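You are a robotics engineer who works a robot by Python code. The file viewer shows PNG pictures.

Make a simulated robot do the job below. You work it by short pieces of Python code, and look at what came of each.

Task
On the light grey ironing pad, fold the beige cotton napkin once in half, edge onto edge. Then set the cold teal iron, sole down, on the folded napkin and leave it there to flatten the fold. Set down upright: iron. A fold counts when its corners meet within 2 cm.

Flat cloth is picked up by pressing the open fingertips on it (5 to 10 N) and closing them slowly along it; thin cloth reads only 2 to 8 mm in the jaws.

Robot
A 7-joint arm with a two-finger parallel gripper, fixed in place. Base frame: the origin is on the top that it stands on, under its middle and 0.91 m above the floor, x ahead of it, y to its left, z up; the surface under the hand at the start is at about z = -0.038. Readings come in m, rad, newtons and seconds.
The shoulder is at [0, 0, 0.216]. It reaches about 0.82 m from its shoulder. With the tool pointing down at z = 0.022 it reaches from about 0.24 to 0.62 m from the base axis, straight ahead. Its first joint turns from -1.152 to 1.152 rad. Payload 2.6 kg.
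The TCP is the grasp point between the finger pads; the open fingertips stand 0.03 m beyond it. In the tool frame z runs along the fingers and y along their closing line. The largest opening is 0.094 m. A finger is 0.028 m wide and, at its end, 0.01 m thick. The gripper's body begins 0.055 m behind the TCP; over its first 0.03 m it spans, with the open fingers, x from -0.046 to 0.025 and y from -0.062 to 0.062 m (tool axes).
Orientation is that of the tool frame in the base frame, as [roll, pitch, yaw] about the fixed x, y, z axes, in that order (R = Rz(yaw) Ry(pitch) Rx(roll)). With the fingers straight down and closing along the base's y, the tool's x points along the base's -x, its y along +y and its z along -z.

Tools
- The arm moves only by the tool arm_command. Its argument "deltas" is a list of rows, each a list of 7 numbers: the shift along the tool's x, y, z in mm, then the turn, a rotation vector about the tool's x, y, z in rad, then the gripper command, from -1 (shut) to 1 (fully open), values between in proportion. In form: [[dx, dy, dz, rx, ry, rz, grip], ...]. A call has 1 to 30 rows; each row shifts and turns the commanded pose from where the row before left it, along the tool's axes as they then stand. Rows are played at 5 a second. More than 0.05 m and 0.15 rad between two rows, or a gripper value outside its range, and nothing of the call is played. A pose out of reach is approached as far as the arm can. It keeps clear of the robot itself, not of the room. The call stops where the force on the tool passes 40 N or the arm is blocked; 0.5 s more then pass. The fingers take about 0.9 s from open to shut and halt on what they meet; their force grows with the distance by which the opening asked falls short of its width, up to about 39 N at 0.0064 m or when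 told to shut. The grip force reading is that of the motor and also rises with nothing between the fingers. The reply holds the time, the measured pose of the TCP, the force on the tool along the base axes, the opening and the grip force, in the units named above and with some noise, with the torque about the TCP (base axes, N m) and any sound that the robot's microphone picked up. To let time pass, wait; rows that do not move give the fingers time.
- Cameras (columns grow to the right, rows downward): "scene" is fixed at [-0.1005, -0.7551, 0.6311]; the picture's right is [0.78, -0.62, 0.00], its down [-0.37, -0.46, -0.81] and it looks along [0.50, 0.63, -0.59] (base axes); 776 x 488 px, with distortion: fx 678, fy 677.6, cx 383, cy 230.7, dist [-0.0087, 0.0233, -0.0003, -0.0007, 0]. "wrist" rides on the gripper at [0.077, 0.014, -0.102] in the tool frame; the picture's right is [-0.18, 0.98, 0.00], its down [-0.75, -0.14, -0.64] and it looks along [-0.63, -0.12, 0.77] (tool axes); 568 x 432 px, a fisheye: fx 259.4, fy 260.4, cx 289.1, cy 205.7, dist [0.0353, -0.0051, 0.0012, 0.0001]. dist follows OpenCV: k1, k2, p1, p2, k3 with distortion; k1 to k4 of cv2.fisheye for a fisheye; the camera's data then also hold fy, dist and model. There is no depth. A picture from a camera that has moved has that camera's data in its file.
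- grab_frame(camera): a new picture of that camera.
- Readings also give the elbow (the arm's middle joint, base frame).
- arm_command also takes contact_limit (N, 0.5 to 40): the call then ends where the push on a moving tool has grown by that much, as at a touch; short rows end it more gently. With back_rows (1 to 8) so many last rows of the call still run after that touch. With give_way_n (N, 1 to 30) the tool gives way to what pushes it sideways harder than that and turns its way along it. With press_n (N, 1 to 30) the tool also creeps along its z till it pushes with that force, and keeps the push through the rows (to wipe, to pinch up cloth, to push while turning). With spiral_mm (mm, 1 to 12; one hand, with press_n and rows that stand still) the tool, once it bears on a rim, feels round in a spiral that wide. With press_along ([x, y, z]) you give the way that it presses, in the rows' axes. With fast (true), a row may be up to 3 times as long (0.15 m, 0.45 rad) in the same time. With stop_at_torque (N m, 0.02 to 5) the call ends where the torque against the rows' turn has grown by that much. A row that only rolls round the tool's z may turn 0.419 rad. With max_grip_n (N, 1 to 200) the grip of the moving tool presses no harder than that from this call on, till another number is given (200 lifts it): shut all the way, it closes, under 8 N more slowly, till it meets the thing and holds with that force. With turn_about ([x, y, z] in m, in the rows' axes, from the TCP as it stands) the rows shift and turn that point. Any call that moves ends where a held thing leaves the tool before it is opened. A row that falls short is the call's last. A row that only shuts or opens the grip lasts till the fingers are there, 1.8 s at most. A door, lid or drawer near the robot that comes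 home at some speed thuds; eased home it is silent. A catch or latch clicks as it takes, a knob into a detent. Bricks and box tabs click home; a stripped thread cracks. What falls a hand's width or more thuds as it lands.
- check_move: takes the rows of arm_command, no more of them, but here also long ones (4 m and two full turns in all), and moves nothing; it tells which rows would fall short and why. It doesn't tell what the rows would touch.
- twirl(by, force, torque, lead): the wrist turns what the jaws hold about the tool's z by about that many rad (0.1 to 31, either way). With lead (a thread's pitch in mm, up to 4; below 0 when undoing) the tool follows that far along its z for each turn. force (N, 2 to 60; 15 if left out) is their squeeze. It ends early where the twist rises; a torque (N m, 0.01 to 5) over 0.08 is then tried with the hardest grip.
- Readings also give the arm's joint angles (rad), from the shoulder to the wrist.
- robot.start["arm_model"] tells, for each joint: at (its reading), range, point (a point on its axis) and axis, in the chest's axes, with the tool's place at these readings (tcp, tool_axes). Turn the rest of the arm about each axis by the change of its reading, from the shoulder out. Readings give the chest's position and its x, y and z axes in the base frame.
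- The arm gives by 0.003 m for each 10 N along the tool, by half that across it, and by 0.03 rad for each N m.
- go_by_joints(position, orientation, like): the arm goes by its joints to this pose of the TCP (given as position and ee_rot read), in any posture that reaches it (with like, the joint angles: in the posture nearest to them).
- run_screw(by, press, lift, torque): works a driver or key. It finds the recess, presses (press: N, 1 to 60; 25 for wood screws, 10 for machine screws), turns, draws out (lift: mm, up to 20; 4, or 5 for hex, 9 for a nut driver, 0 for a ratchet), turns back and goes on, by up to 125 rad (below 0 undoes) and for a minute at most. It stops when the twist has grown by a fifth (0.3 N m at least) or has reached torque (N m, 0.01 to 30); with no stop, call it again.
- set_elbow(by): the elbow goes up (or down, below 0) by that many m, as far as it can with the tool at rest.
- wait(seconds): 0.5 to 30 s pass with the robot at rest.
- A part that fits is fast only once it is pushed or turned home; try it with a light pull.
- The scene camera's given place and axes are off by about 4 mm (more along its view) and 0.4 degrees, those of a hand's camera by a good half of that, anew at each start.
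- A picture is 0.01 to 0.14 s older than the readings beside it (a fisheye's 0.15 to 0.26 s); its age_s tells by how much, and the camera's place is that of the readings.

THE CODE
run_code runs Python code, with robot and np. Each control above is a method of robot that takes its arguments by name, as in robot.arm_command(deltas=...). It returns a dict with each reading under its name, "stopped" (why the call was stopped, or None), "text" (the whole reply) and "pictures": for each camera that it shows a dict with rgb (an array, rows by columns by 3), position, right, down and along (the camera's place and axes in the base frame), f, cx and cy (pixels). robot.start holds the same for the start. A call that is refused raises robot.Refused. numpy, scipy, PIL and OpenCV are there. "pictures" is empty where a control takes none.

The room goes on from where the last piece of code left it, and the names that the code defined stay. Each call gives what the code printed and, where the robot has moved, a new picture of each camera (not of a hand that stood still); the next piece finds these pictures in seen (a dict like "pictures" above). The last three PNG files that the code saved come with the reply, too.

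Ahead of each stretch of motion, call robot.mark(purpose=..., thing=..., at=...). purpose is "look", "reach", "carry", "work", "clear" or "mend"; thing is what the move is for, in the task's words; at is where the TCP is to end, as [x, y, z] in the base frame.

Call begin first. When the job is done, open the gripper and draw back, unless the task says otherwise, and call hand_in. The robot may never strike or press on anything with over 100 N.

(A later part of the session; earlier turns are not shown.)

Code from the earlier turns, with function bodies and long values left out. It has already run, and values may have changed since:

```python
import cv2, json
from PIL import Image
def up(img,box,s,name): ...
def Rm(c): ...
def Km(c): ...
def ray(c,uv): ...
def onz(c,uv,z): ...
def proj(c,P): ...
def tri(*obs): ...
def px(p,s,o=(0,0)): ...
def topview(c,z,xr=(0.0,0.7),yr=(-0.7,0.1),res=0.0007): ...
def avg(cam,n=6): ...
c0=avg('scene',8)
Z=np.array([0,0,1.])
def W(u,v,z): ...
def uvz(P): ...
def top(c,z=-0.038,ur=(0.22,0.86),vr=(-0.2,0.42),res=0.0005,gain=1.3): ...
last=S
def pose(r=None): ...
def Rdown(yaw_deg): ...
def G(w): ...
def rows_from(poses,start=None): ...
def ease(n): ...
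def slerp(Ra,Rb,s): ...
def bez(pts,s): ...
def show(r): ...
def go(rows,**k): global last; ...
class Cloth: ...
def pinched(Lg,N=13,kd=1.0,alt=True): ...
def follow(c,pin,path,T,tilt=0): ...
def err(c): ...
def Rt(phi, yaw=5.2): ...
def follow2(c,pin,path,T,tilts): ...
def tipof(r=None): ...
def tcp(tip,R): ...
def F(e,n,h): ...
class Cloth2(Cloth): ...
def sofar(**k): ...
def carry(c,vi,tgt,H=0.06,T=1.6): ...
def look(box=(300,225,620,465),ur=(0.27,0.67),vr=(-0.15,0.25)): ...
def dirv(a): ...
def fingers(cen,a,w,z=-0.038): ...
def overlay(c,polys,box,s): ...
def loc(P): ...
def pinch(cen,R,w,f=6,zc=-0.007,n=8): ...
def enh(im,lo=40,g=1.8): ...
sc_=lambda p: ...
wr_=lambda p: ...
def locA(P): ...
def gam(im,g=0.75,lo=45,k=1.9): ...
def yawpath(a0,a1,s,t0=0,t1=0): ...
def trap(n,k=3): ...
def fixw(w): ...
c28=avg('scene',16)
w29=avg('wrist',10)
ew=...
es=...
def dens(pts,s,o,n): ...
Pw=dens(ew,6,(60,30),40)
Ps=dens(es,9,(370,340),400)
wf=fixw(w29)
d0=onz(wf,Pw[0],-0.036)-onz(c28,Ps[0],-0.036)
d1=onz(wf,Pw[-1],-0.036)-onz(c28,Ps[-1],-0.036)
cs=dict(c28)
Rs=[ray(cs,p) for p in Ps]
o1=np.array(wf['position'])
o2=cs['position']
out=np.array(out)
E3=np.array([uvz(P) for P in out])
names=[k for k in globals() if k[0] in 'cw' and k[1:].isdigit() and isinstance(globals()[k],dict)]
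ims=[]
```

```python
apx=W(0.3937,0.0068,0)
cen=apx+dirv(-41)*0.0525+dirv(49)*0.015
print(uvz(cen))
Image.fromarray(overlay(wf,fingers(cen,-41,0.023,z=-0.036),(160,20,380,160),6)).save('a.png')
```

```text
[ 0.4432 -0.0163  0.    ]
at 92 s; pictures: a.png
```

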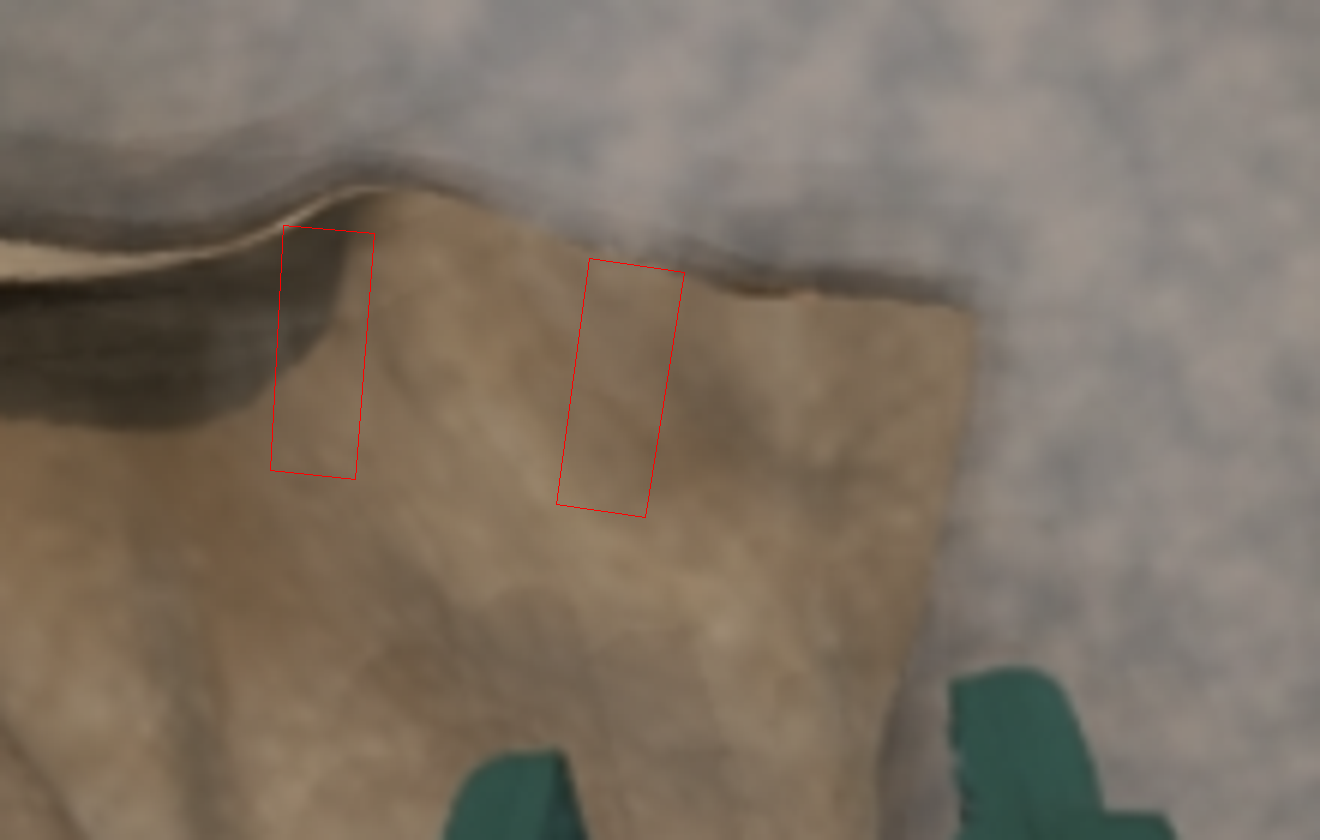

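```python
cen=apx+dirv(-41)*0.054+dirv(49)*0.0155
a=-45; w=0.023; g=G(w); R=Rt(0,a)
p,_=pose(); q=cen+Z*0.004
robot.mark(purpose='mend',thing='beige cotton napkin',at=list(map(float,cen+Z*-0.007)))
n=7
ctrl=[p,cen+Z*0.034,cen+Z*0.03,q]
rows=rows_from([(bez(ctrl,s),yawpath(-20,a,min(1,s*1.35)),g) for s in np.arange(1,n+1)/n])
go(rows)
p,_=pose()
go(rows_from([(cen+Z*(0.004-0.003*i),R,g) for i in range(1,7)]),contact_limit=2.5)
if last['stopped']:
    go([[0,0,0,0,0,0,g]]*3+[[0,0,0,0,0,0,G(x)] for x in np.linspace(w,0,8)[1:]]+[[0,0,0,0,0,0,-1]]*2,press_n=6)
    p,_=pose()
    q=cen+Z*0.035+dirv(139)*0.006
    robot.mark(purpose='mend',thing='beige cotton napkin',at=list(map(float,q)))
    go(rows_from([(bez([p,p+Z*0.015+dirv(139)*0.008,q],s),R,-1) for s in ease(7)]))
c30,w30=look(box=(340,280,560,445))
```

```text
stopped None t 94.2 uvz [ 0.4447 -0.0169  0.0047] rot [3.14, 0.002, -3.103] F [-0.7, -0.3, 0.0] M [-0.05, 0.0, -0.01] w 0.0229 gf 0.2 q [0.67, 0.742, -0.157, 1.726, -0.038, 0.801, -1.166]
  > joints allow a turn about the tool's z of: [5.76, -2.269]
stopped stopped in row 5: the force on the tool changed by as much as was asked; the commanded pose now lies on the row's line, as far along as the tool got t 95.8 uvz [ 0.4461 -0.0168 -0.0059] rot [-3.139, -0.005, -3.113] F [-0.2, 0.6, 0.4] M [-0.01, -0.03, -0.05] w 0.0229 gf 0.1 q [0.665, 0.768, -0.161, 1.721, -0.031, 0.775, -1.147]
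  > joints allow a turn about the tool's z of: [5.585, -2.269]
  > stopped in row 5: the force on the tool changed by as much as was asked; the commanded pose now lies on the row's line, as far along as the tool got
stopped None t 99.3 uvz [ 0.4462 -0.0164 -0.006 ] rot [-3.139, -0.003, -3.113] F [1.2, -0.1, 4.9] M [-0.01, 0.0, 0.0] w 0.0018 gf 38.3 q [0.667, 0.768, -0.159, 1.723, -0.03, 0.773, -1.145]
  > mean force: [-0.19, 0.54, 5.83]
  > joints allow a turn about the tool's z of: [5.585, -2.269]
stopped None t 101.0 uvz [ 0.4379 -0.0131  0.0313] rot [-3.138, -0.003, -3.104] F [-0.5, -0.1, 0.4] M [0.04, -0.02, -0.01] w 0.0018 gf 39.1 q [0.646, 0.665, -0.173, 1.758, -0.072, 0.852, -1.155]
  > joints allow a turn about the tool's z of: [5.76, -2.269]
at 101 s; pictures: scene, wrist, a.png, b.png, c.png
```

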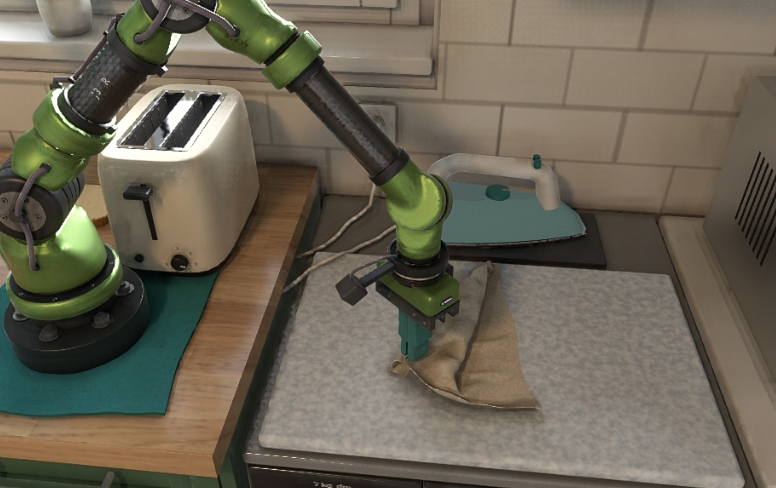

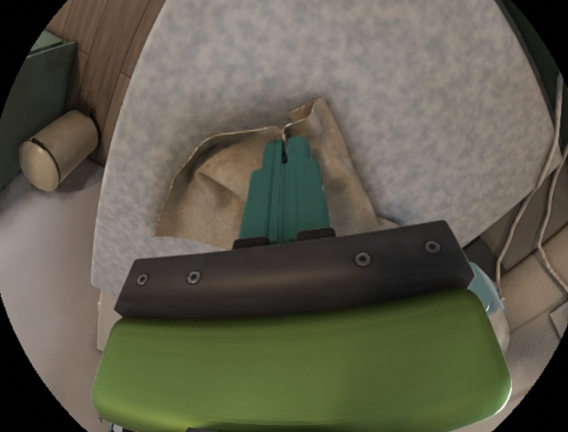

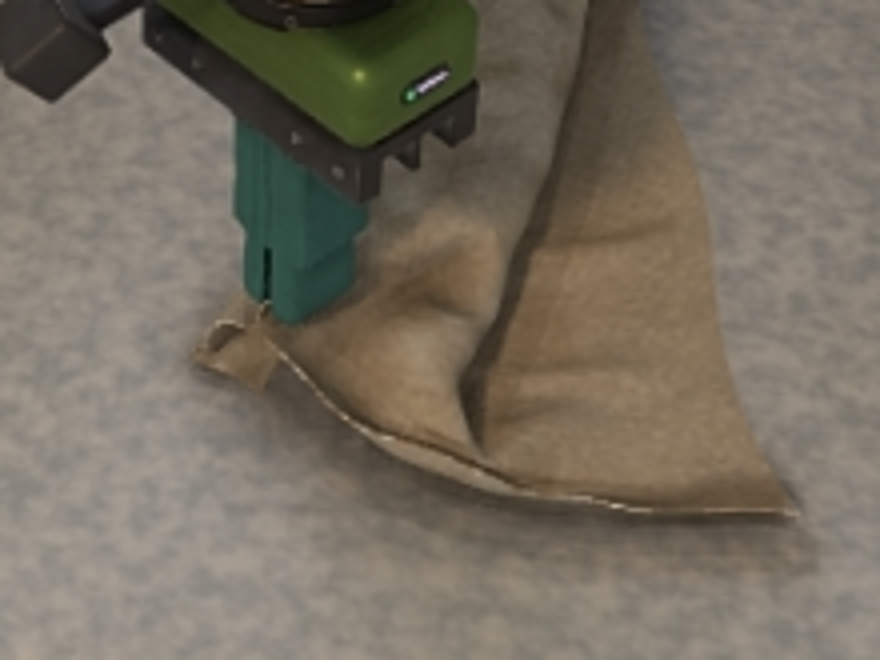

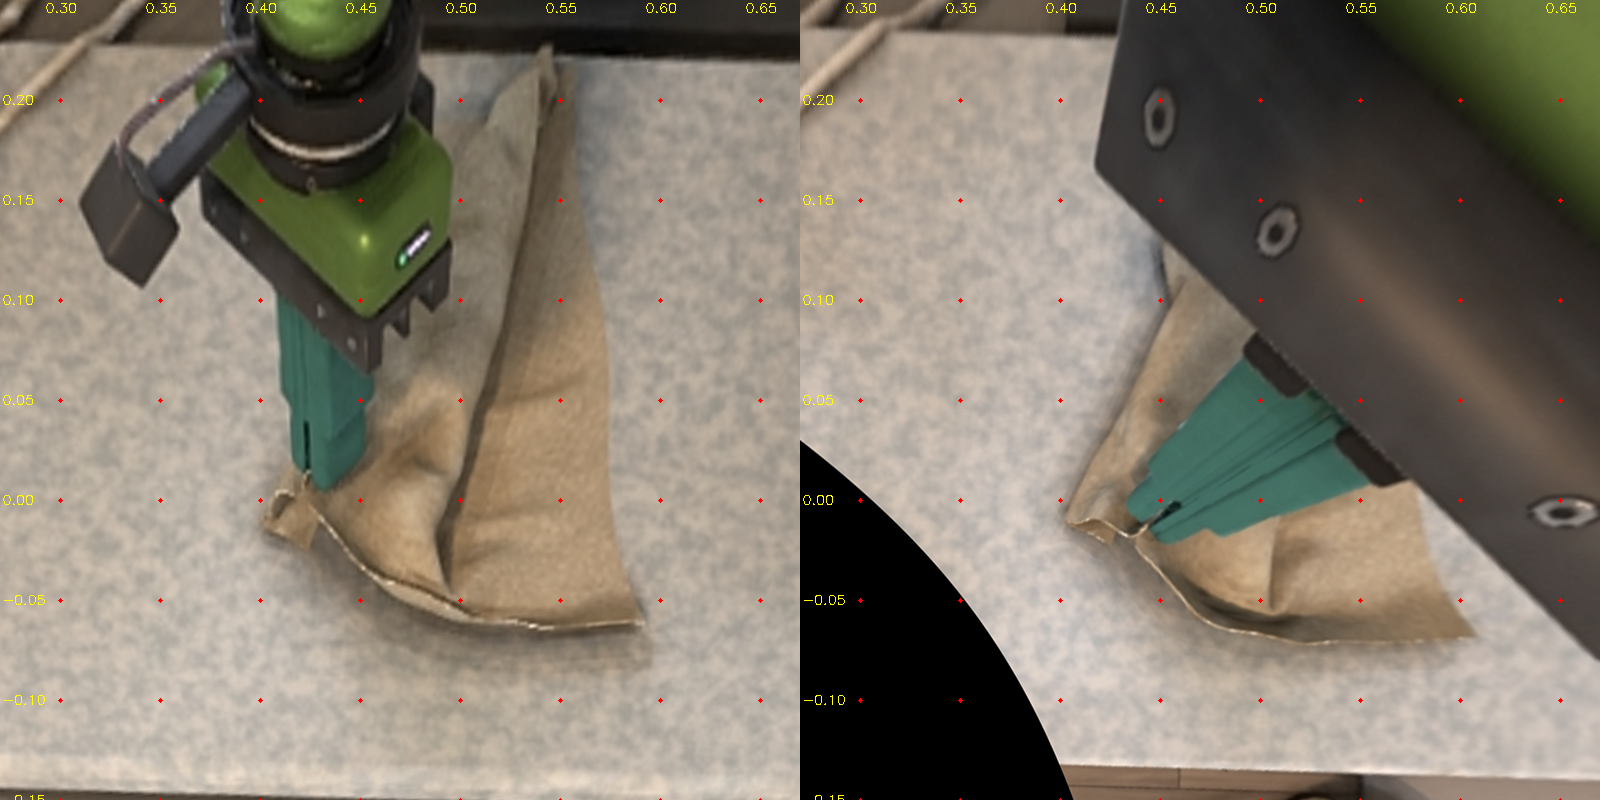

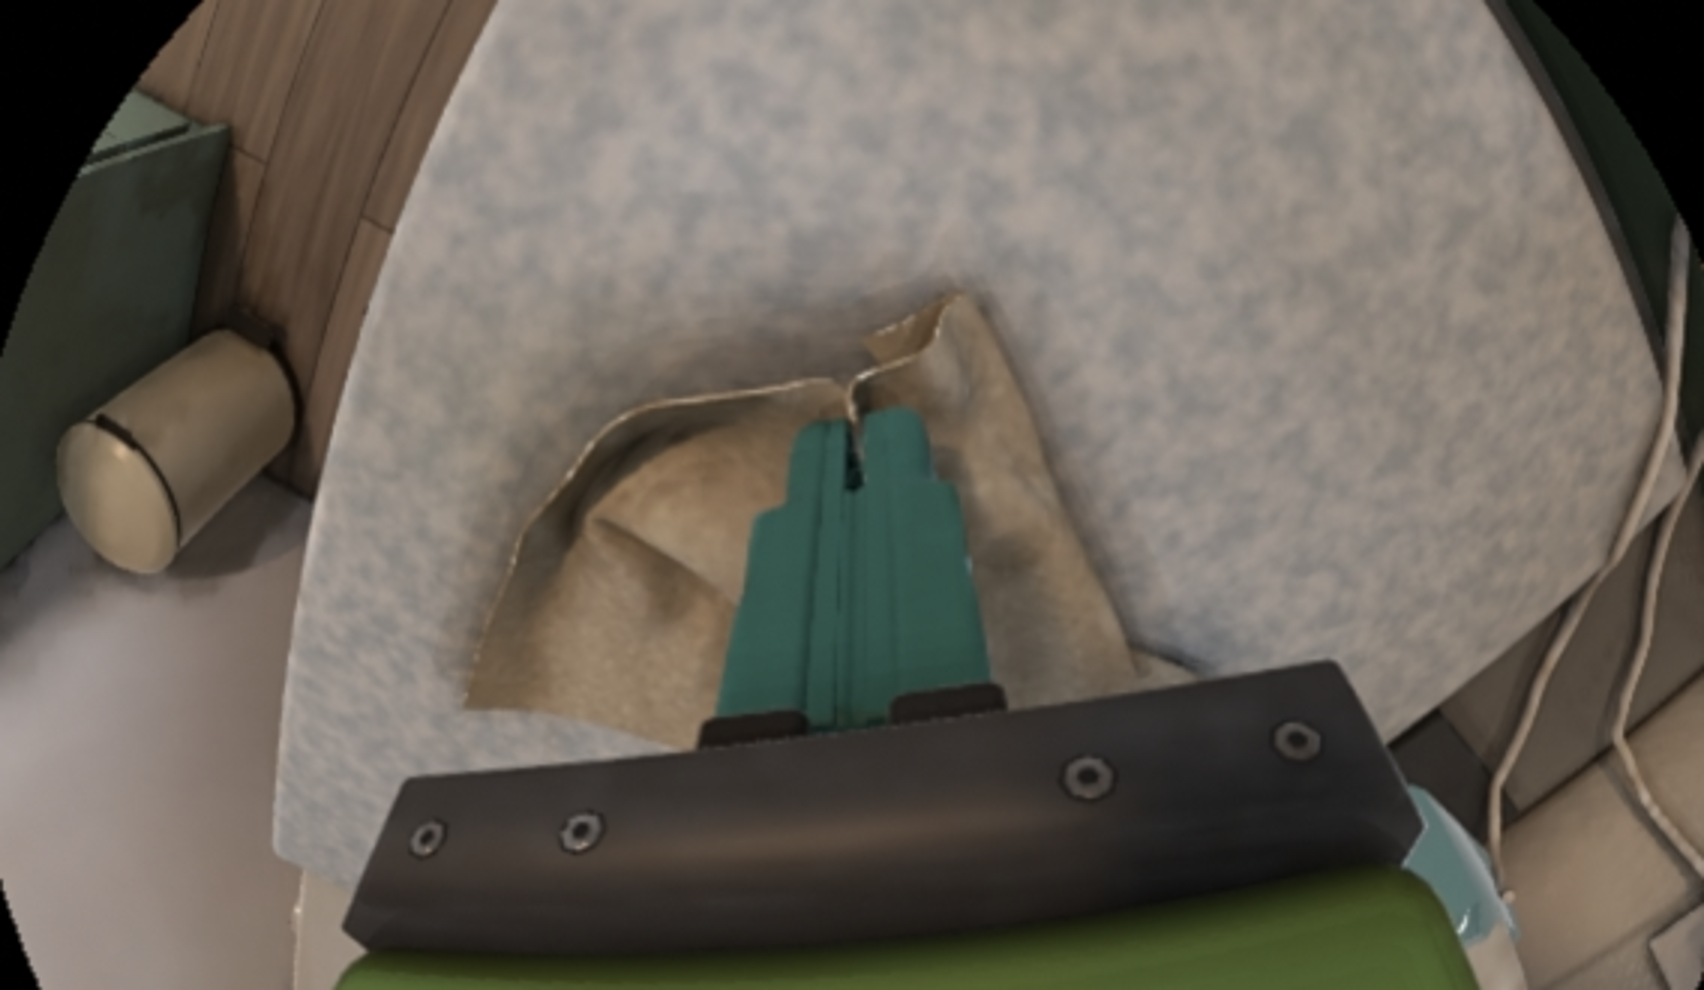

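```python
c30=avg('scene',10); w30=avg('wrist',8)
up(gam(c30['rgb']),(375,340,445,395),16,'a.png'); up(gam(w30['rgb']),(260,80,350,160),12,'b.png'); up(gam(c30['rgb']),(455,250,515,310),14,'c.png')
```

```text
at 101 s; pictures: a.png, b.png, c.png
```

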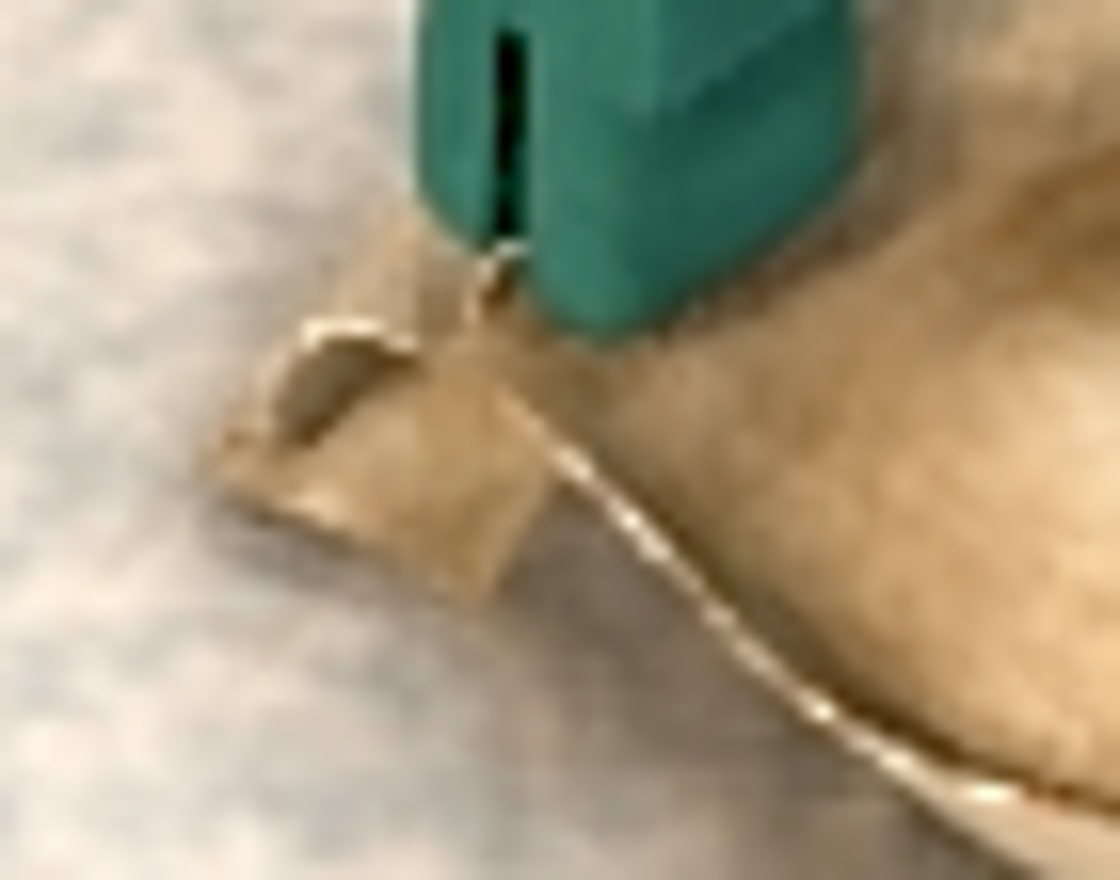

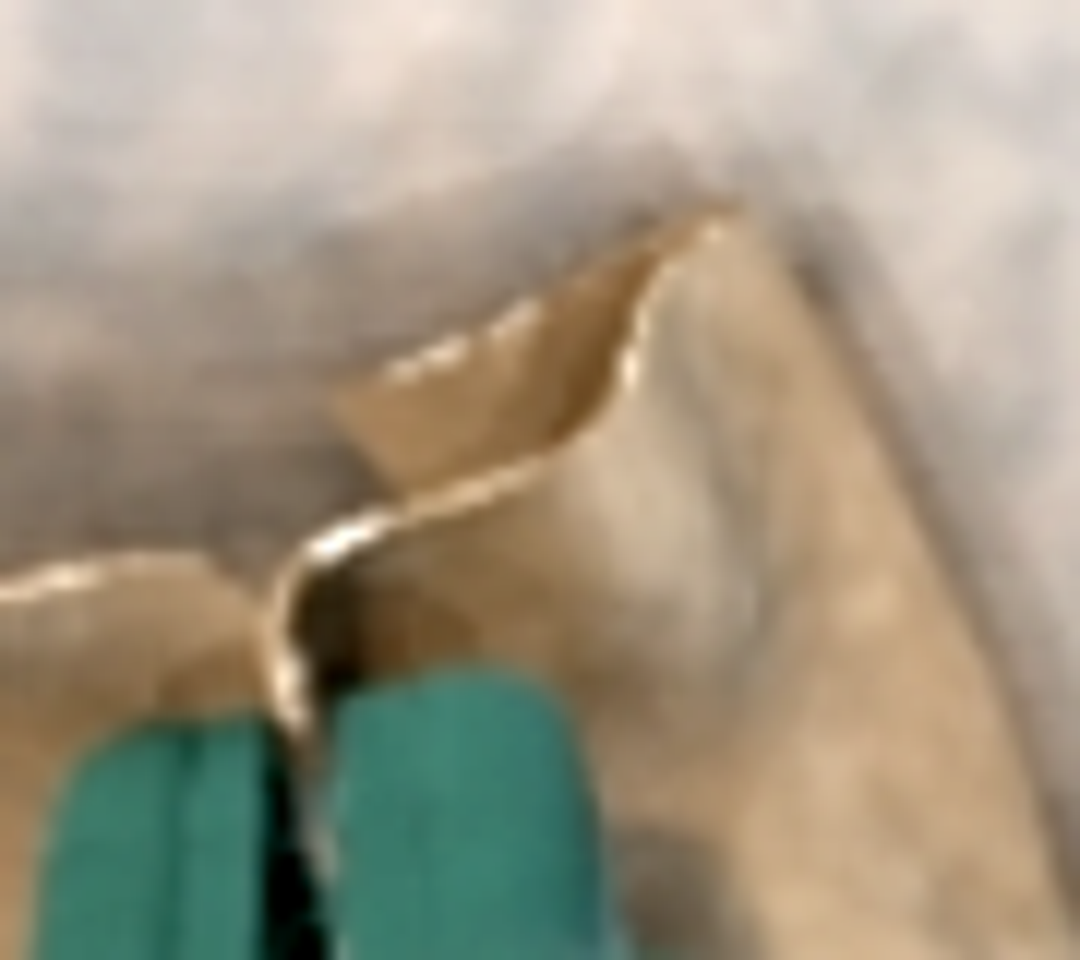

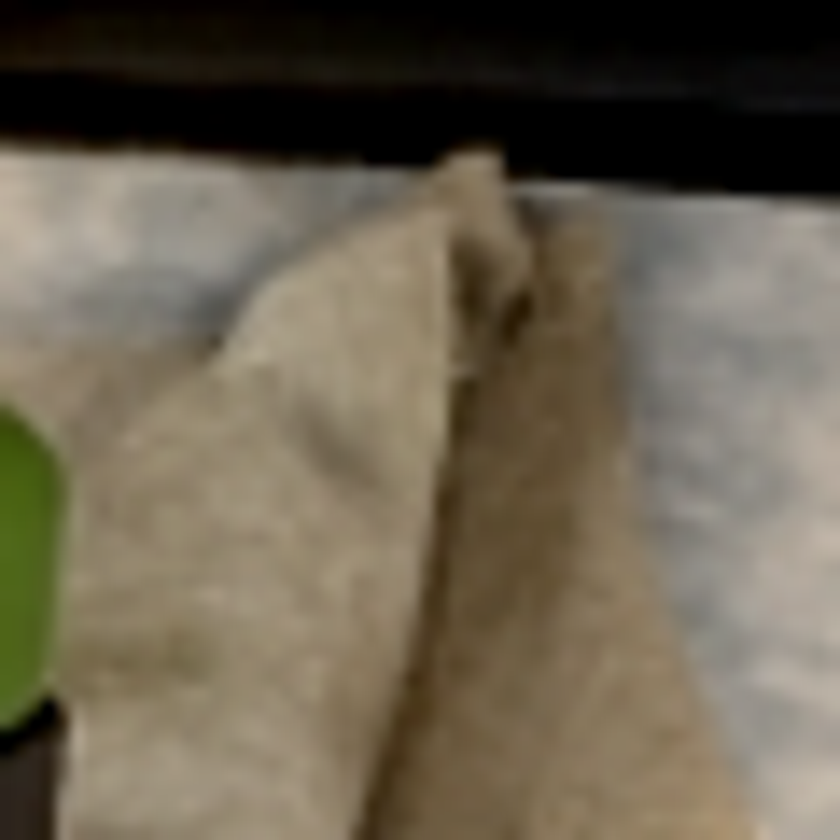

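```python
wf=fixw(w30)
def csfix(c): 
    c=dict(c); c['position']=np.array(c['position'])+(d0+d1)/2; return c
cs=csfix(c30)
for nm,s_,w_ in [('tip',(485,608),(330,398)),('apex',(205,462),(735,208)),('mid',(310,328),(560,455)),('held',(500,250),(290,720))]:
    P,e_=tri((cs,px(s_,16,(375,340))),(wf,px(w_,12,(260,80)))); print(nm,uvz(P)+[0,0,0.038],e_)
P,e_=tri((cs,px((798,517),4,(340,280))),(wf,px((466,708),3))); print('C',uvz(P)+[0,0,0.038],e_)
```

```text
tip [ 0.4278 -0.0219 -0.0003] [0.0003 0.0003]
apex [ 0.4045 -0.0109  0.003 ] [0.0001 0.0001]
mid [ 0.4144 -0.0169  0.0269] [0.0012 0.0012]
held [ 0.4286 -0.023   0.0426] [0.0001 0.0001]
C [ 0.5941 -0.0668  0.0104] [0.0012 0.0012]
at 101 s; pictures: none, as the robot has not moved
```

```python
p,_=pose(); q=W(0.4448,0.019,0.010)
robot.mark(purpose='mend',thing='beige cotton napkin',at=list(map(float,q)))
mid=q*[1,1,0]+Z*0.028
go(rows_from([(bez([p,mid,q],s),yawpath(-45,-20,s),-1) for s in ease(9)]))
c31,w31=look(box=(340,280,560,445))
```

```text
stopped None t 103.3 uvz [0.4459 0.0186 0.0104] rot [-3.137, 0.002, -2.675] F [0.0, 1.0, -0.2] M [0.04, 0.0, -0.03] w 0.0018 gf 39.2 q [0.668, 0.721, -0.052, 1.728, -0.154, 0.801, -1.424]
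  > joints allow a turn about the tool's z of: [6.109, -1.92]
at 103 s; pictures: scene, wrist, a.png, b.png, c.png
```

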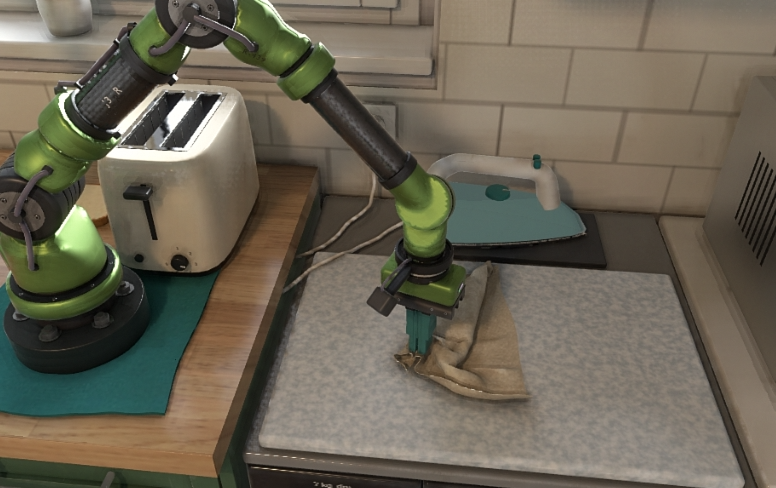

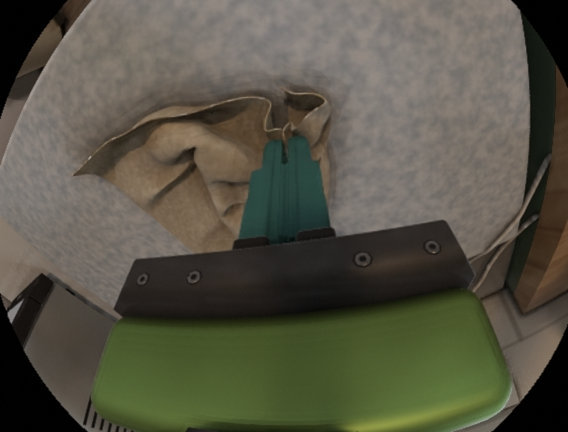

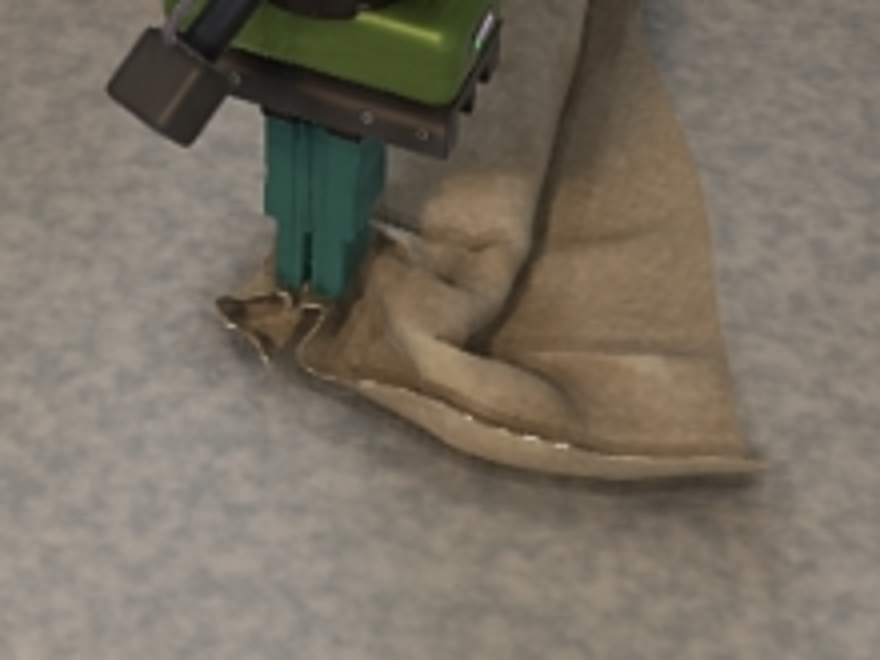

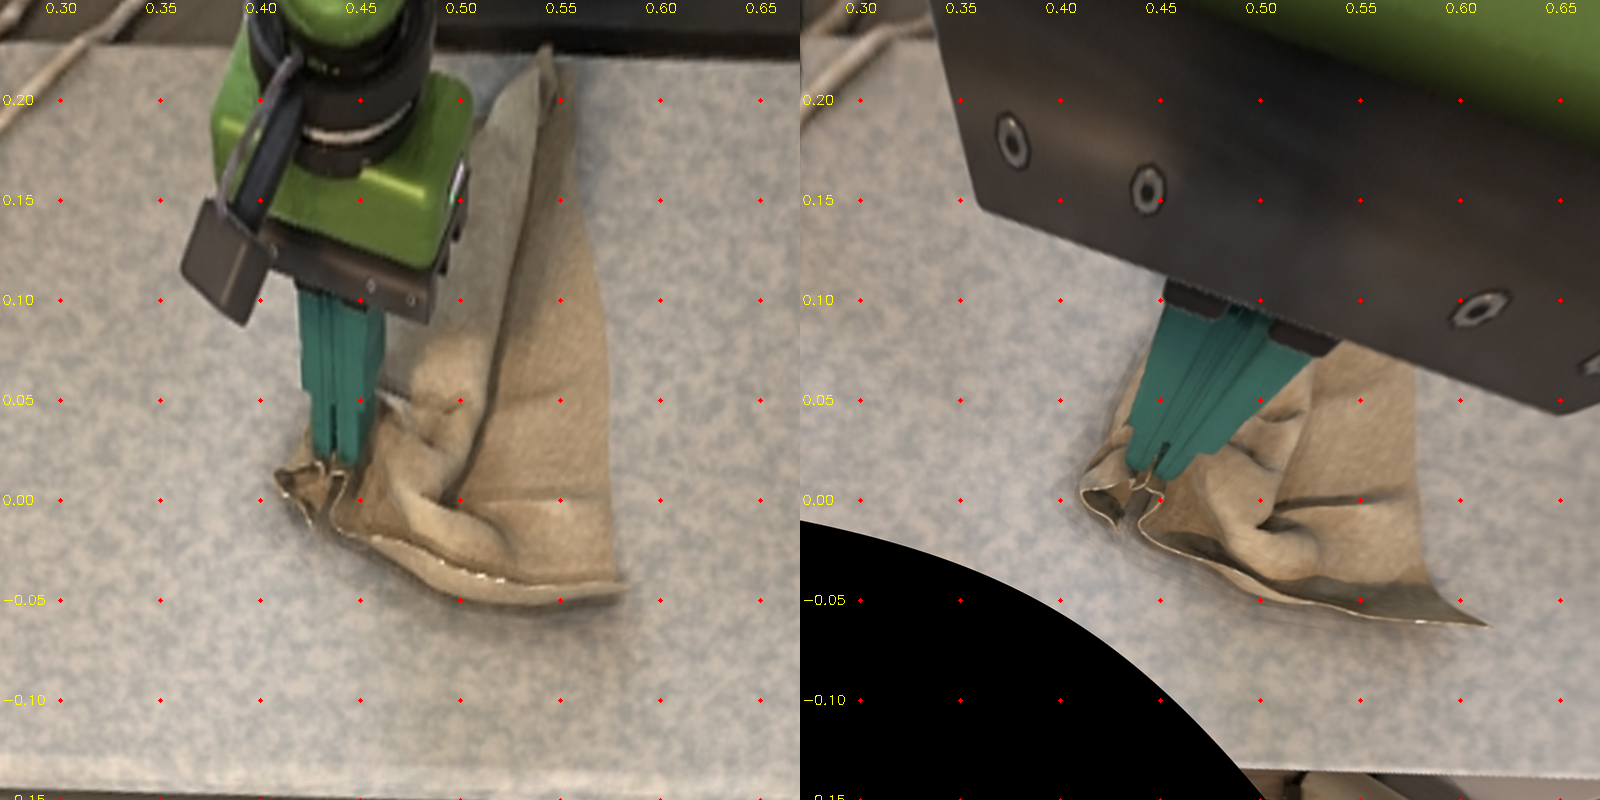

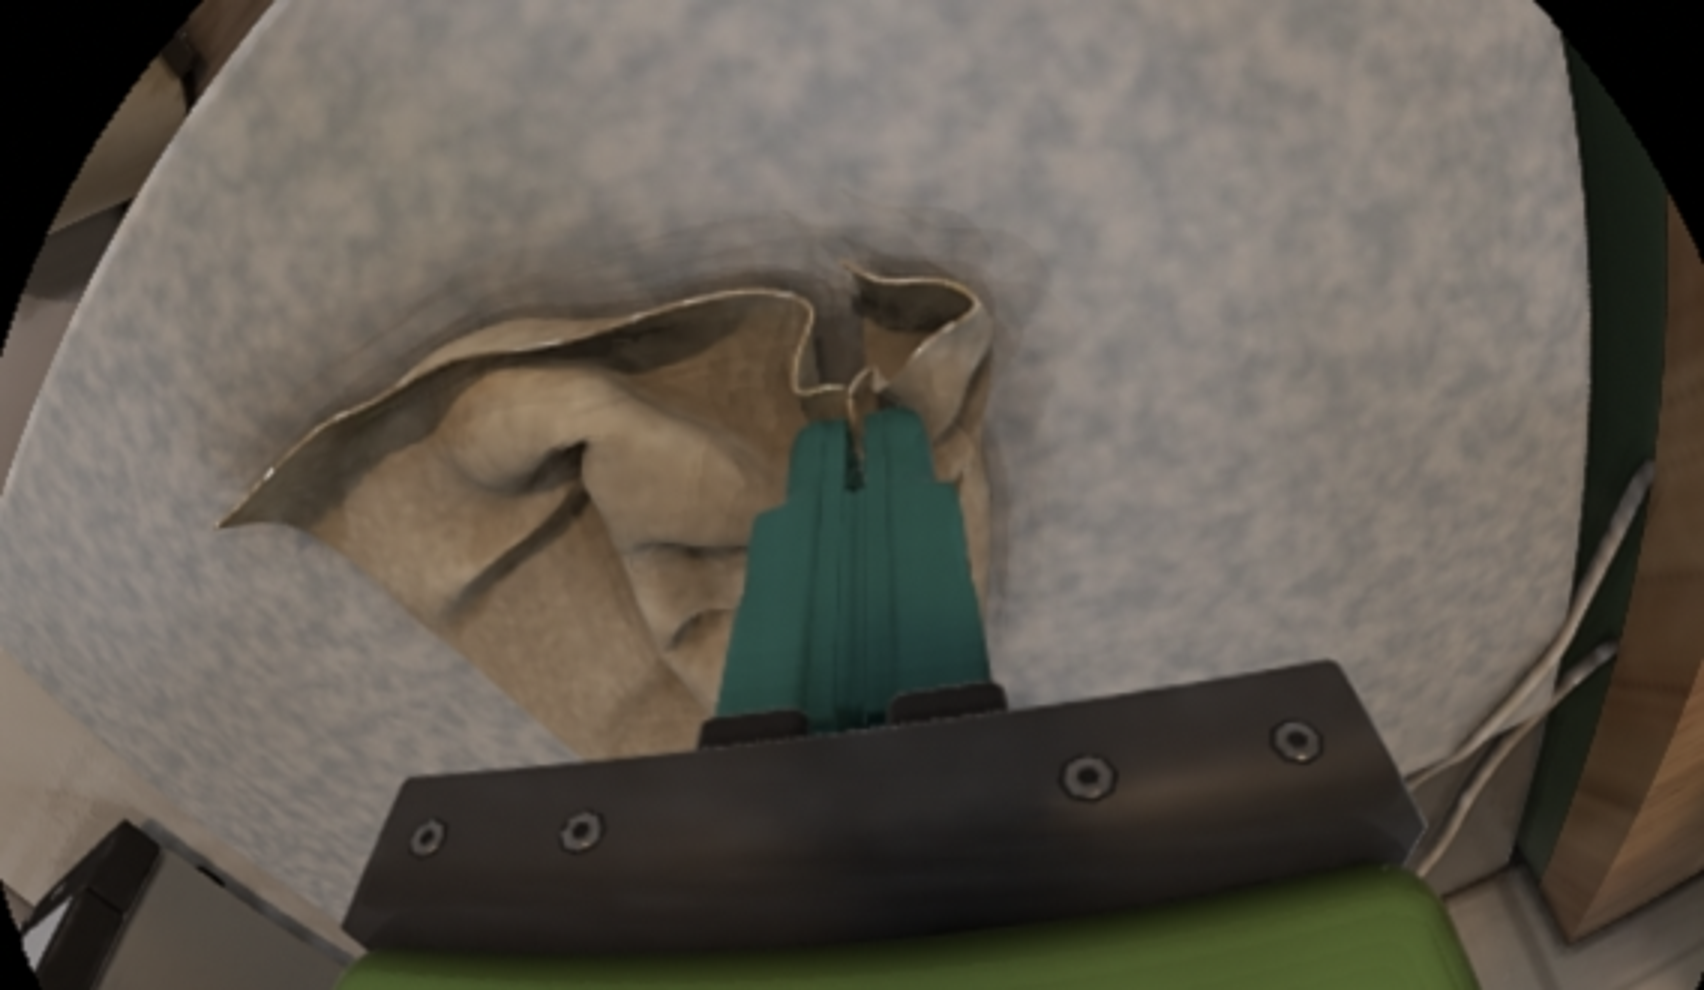

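```python
p,R=pose(); q=p+Z*0.028+dirv(-110)*0.004
robot.mark(purpose='mend',thing='beige cotton napkin',at=list(map(float,q)))
g=G(0.011)
go(rows_from([(p,R,g)]*3+[(p+(q-p)*s,R,G(0.011+0.012*s)) for s in ease(5)]))
c32,w32=look(box=(340,280,560,445))
```

```text
stopped None t 106.0 uvz [0.4438 0.0154 0.0396] rot [3.14, 0.0, -2.669] F [-0.2, -0.1, 0.4] M [0.02, 0.0, -0.01] w 0.0262 gf 0.0 q [0.677, 0.656, -0.054, 1.73, -0.183, 0.883, -1.461]
  > joints allow a turn about the tool's z of: [6.283, -1.92]
at 106 s; pictures: scene, wrist, a.png, b.png, c.png
```

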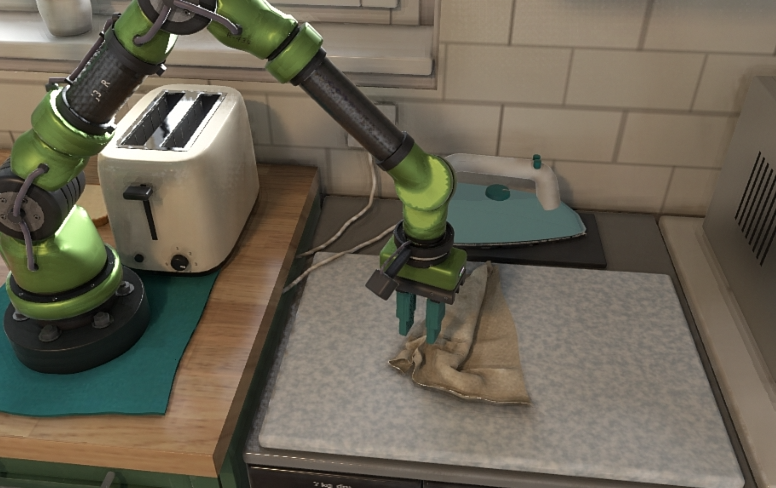

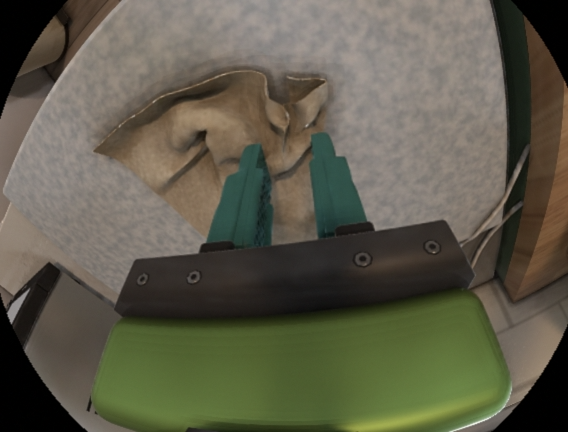

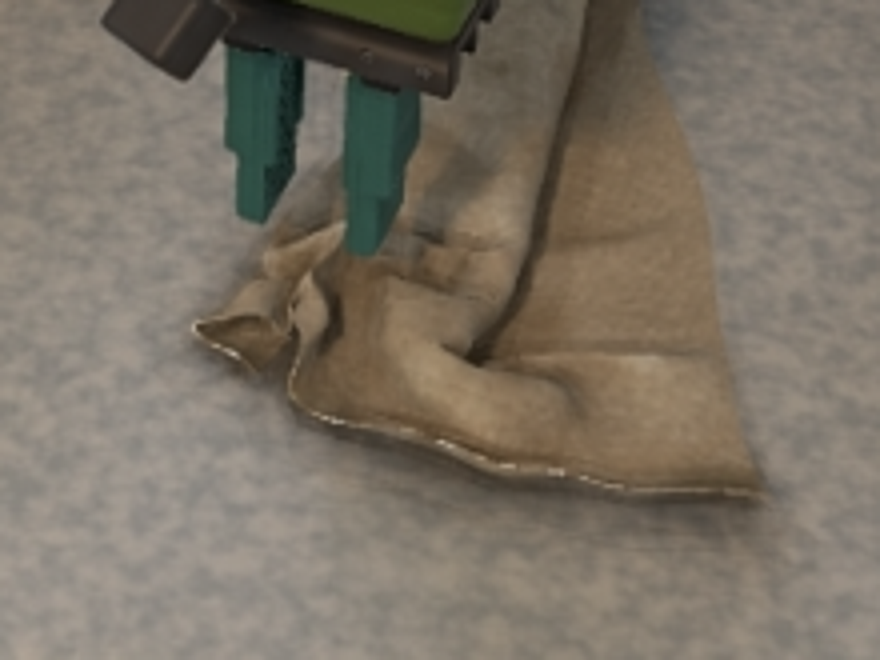

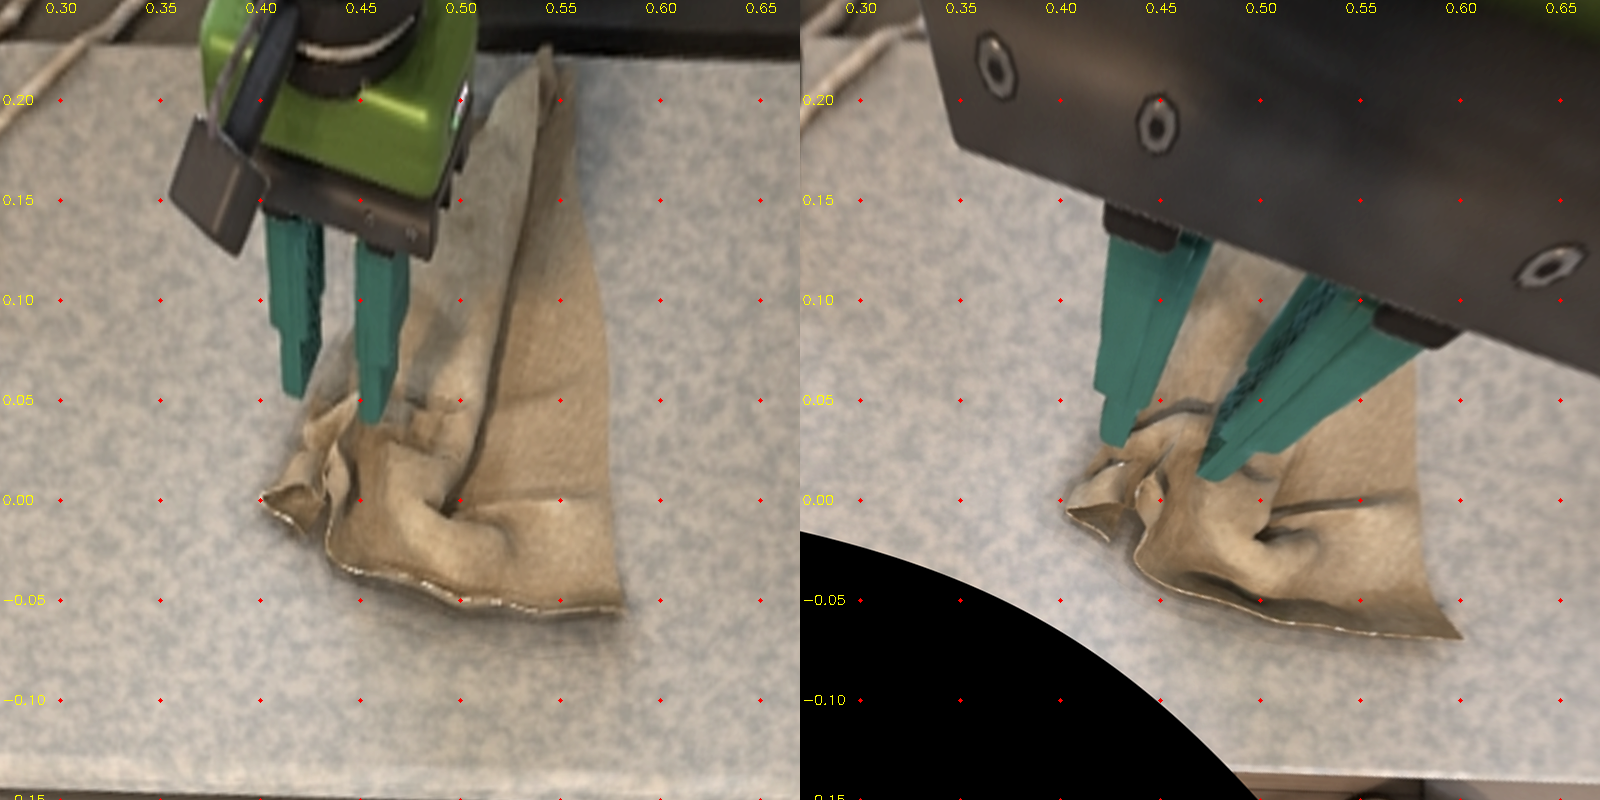

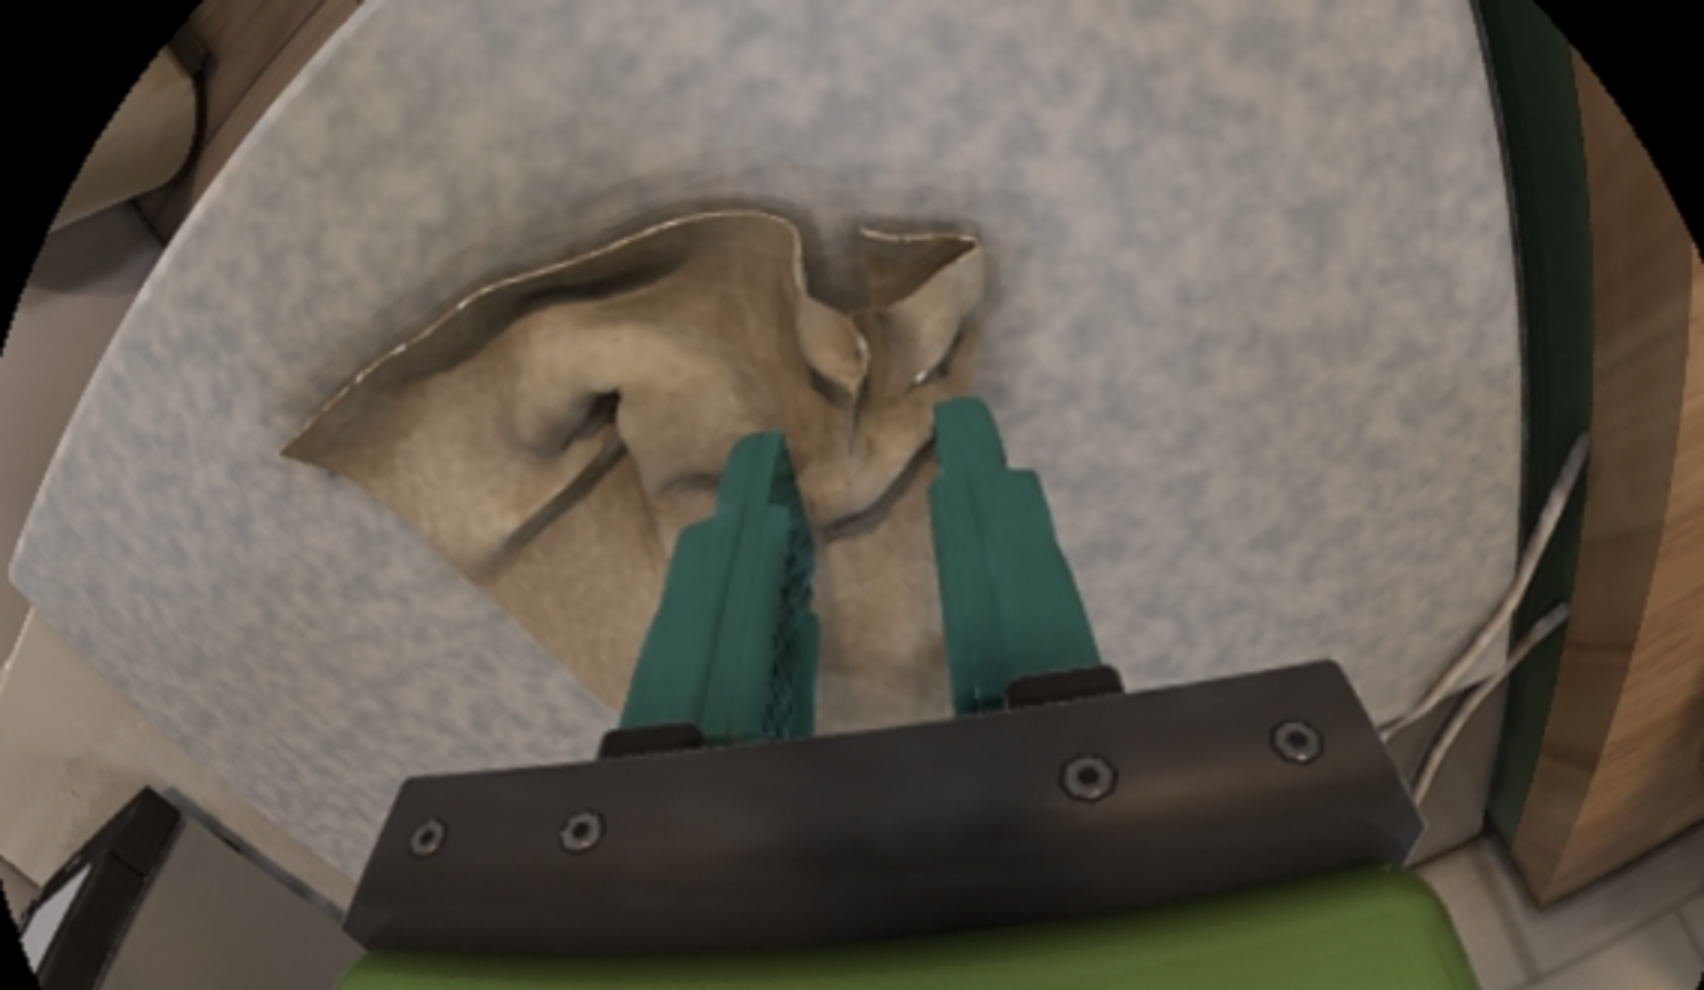

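```python
c32=avg('scene',10); w32=avg('wrist',8)
up(gam(c32['rgb']),(380,335,450,395),16,'a.png'); up(gam(w32['rgb']),(240,55,345,150),11,'b.png')
wf=fixw(w32); cs=csfix(c32)
Image.fromarray(np.hstack([top(cs,ur=(0.38,0.48),vr=(-0.06,0.06),res=0.000125),top(wf,ur=(0.38,0.48),vr=(-0.06,0.06),res=0.000125)])).save('c.png')
```

```text
at 106 s; pictures: a.png, b.png, c.png
```

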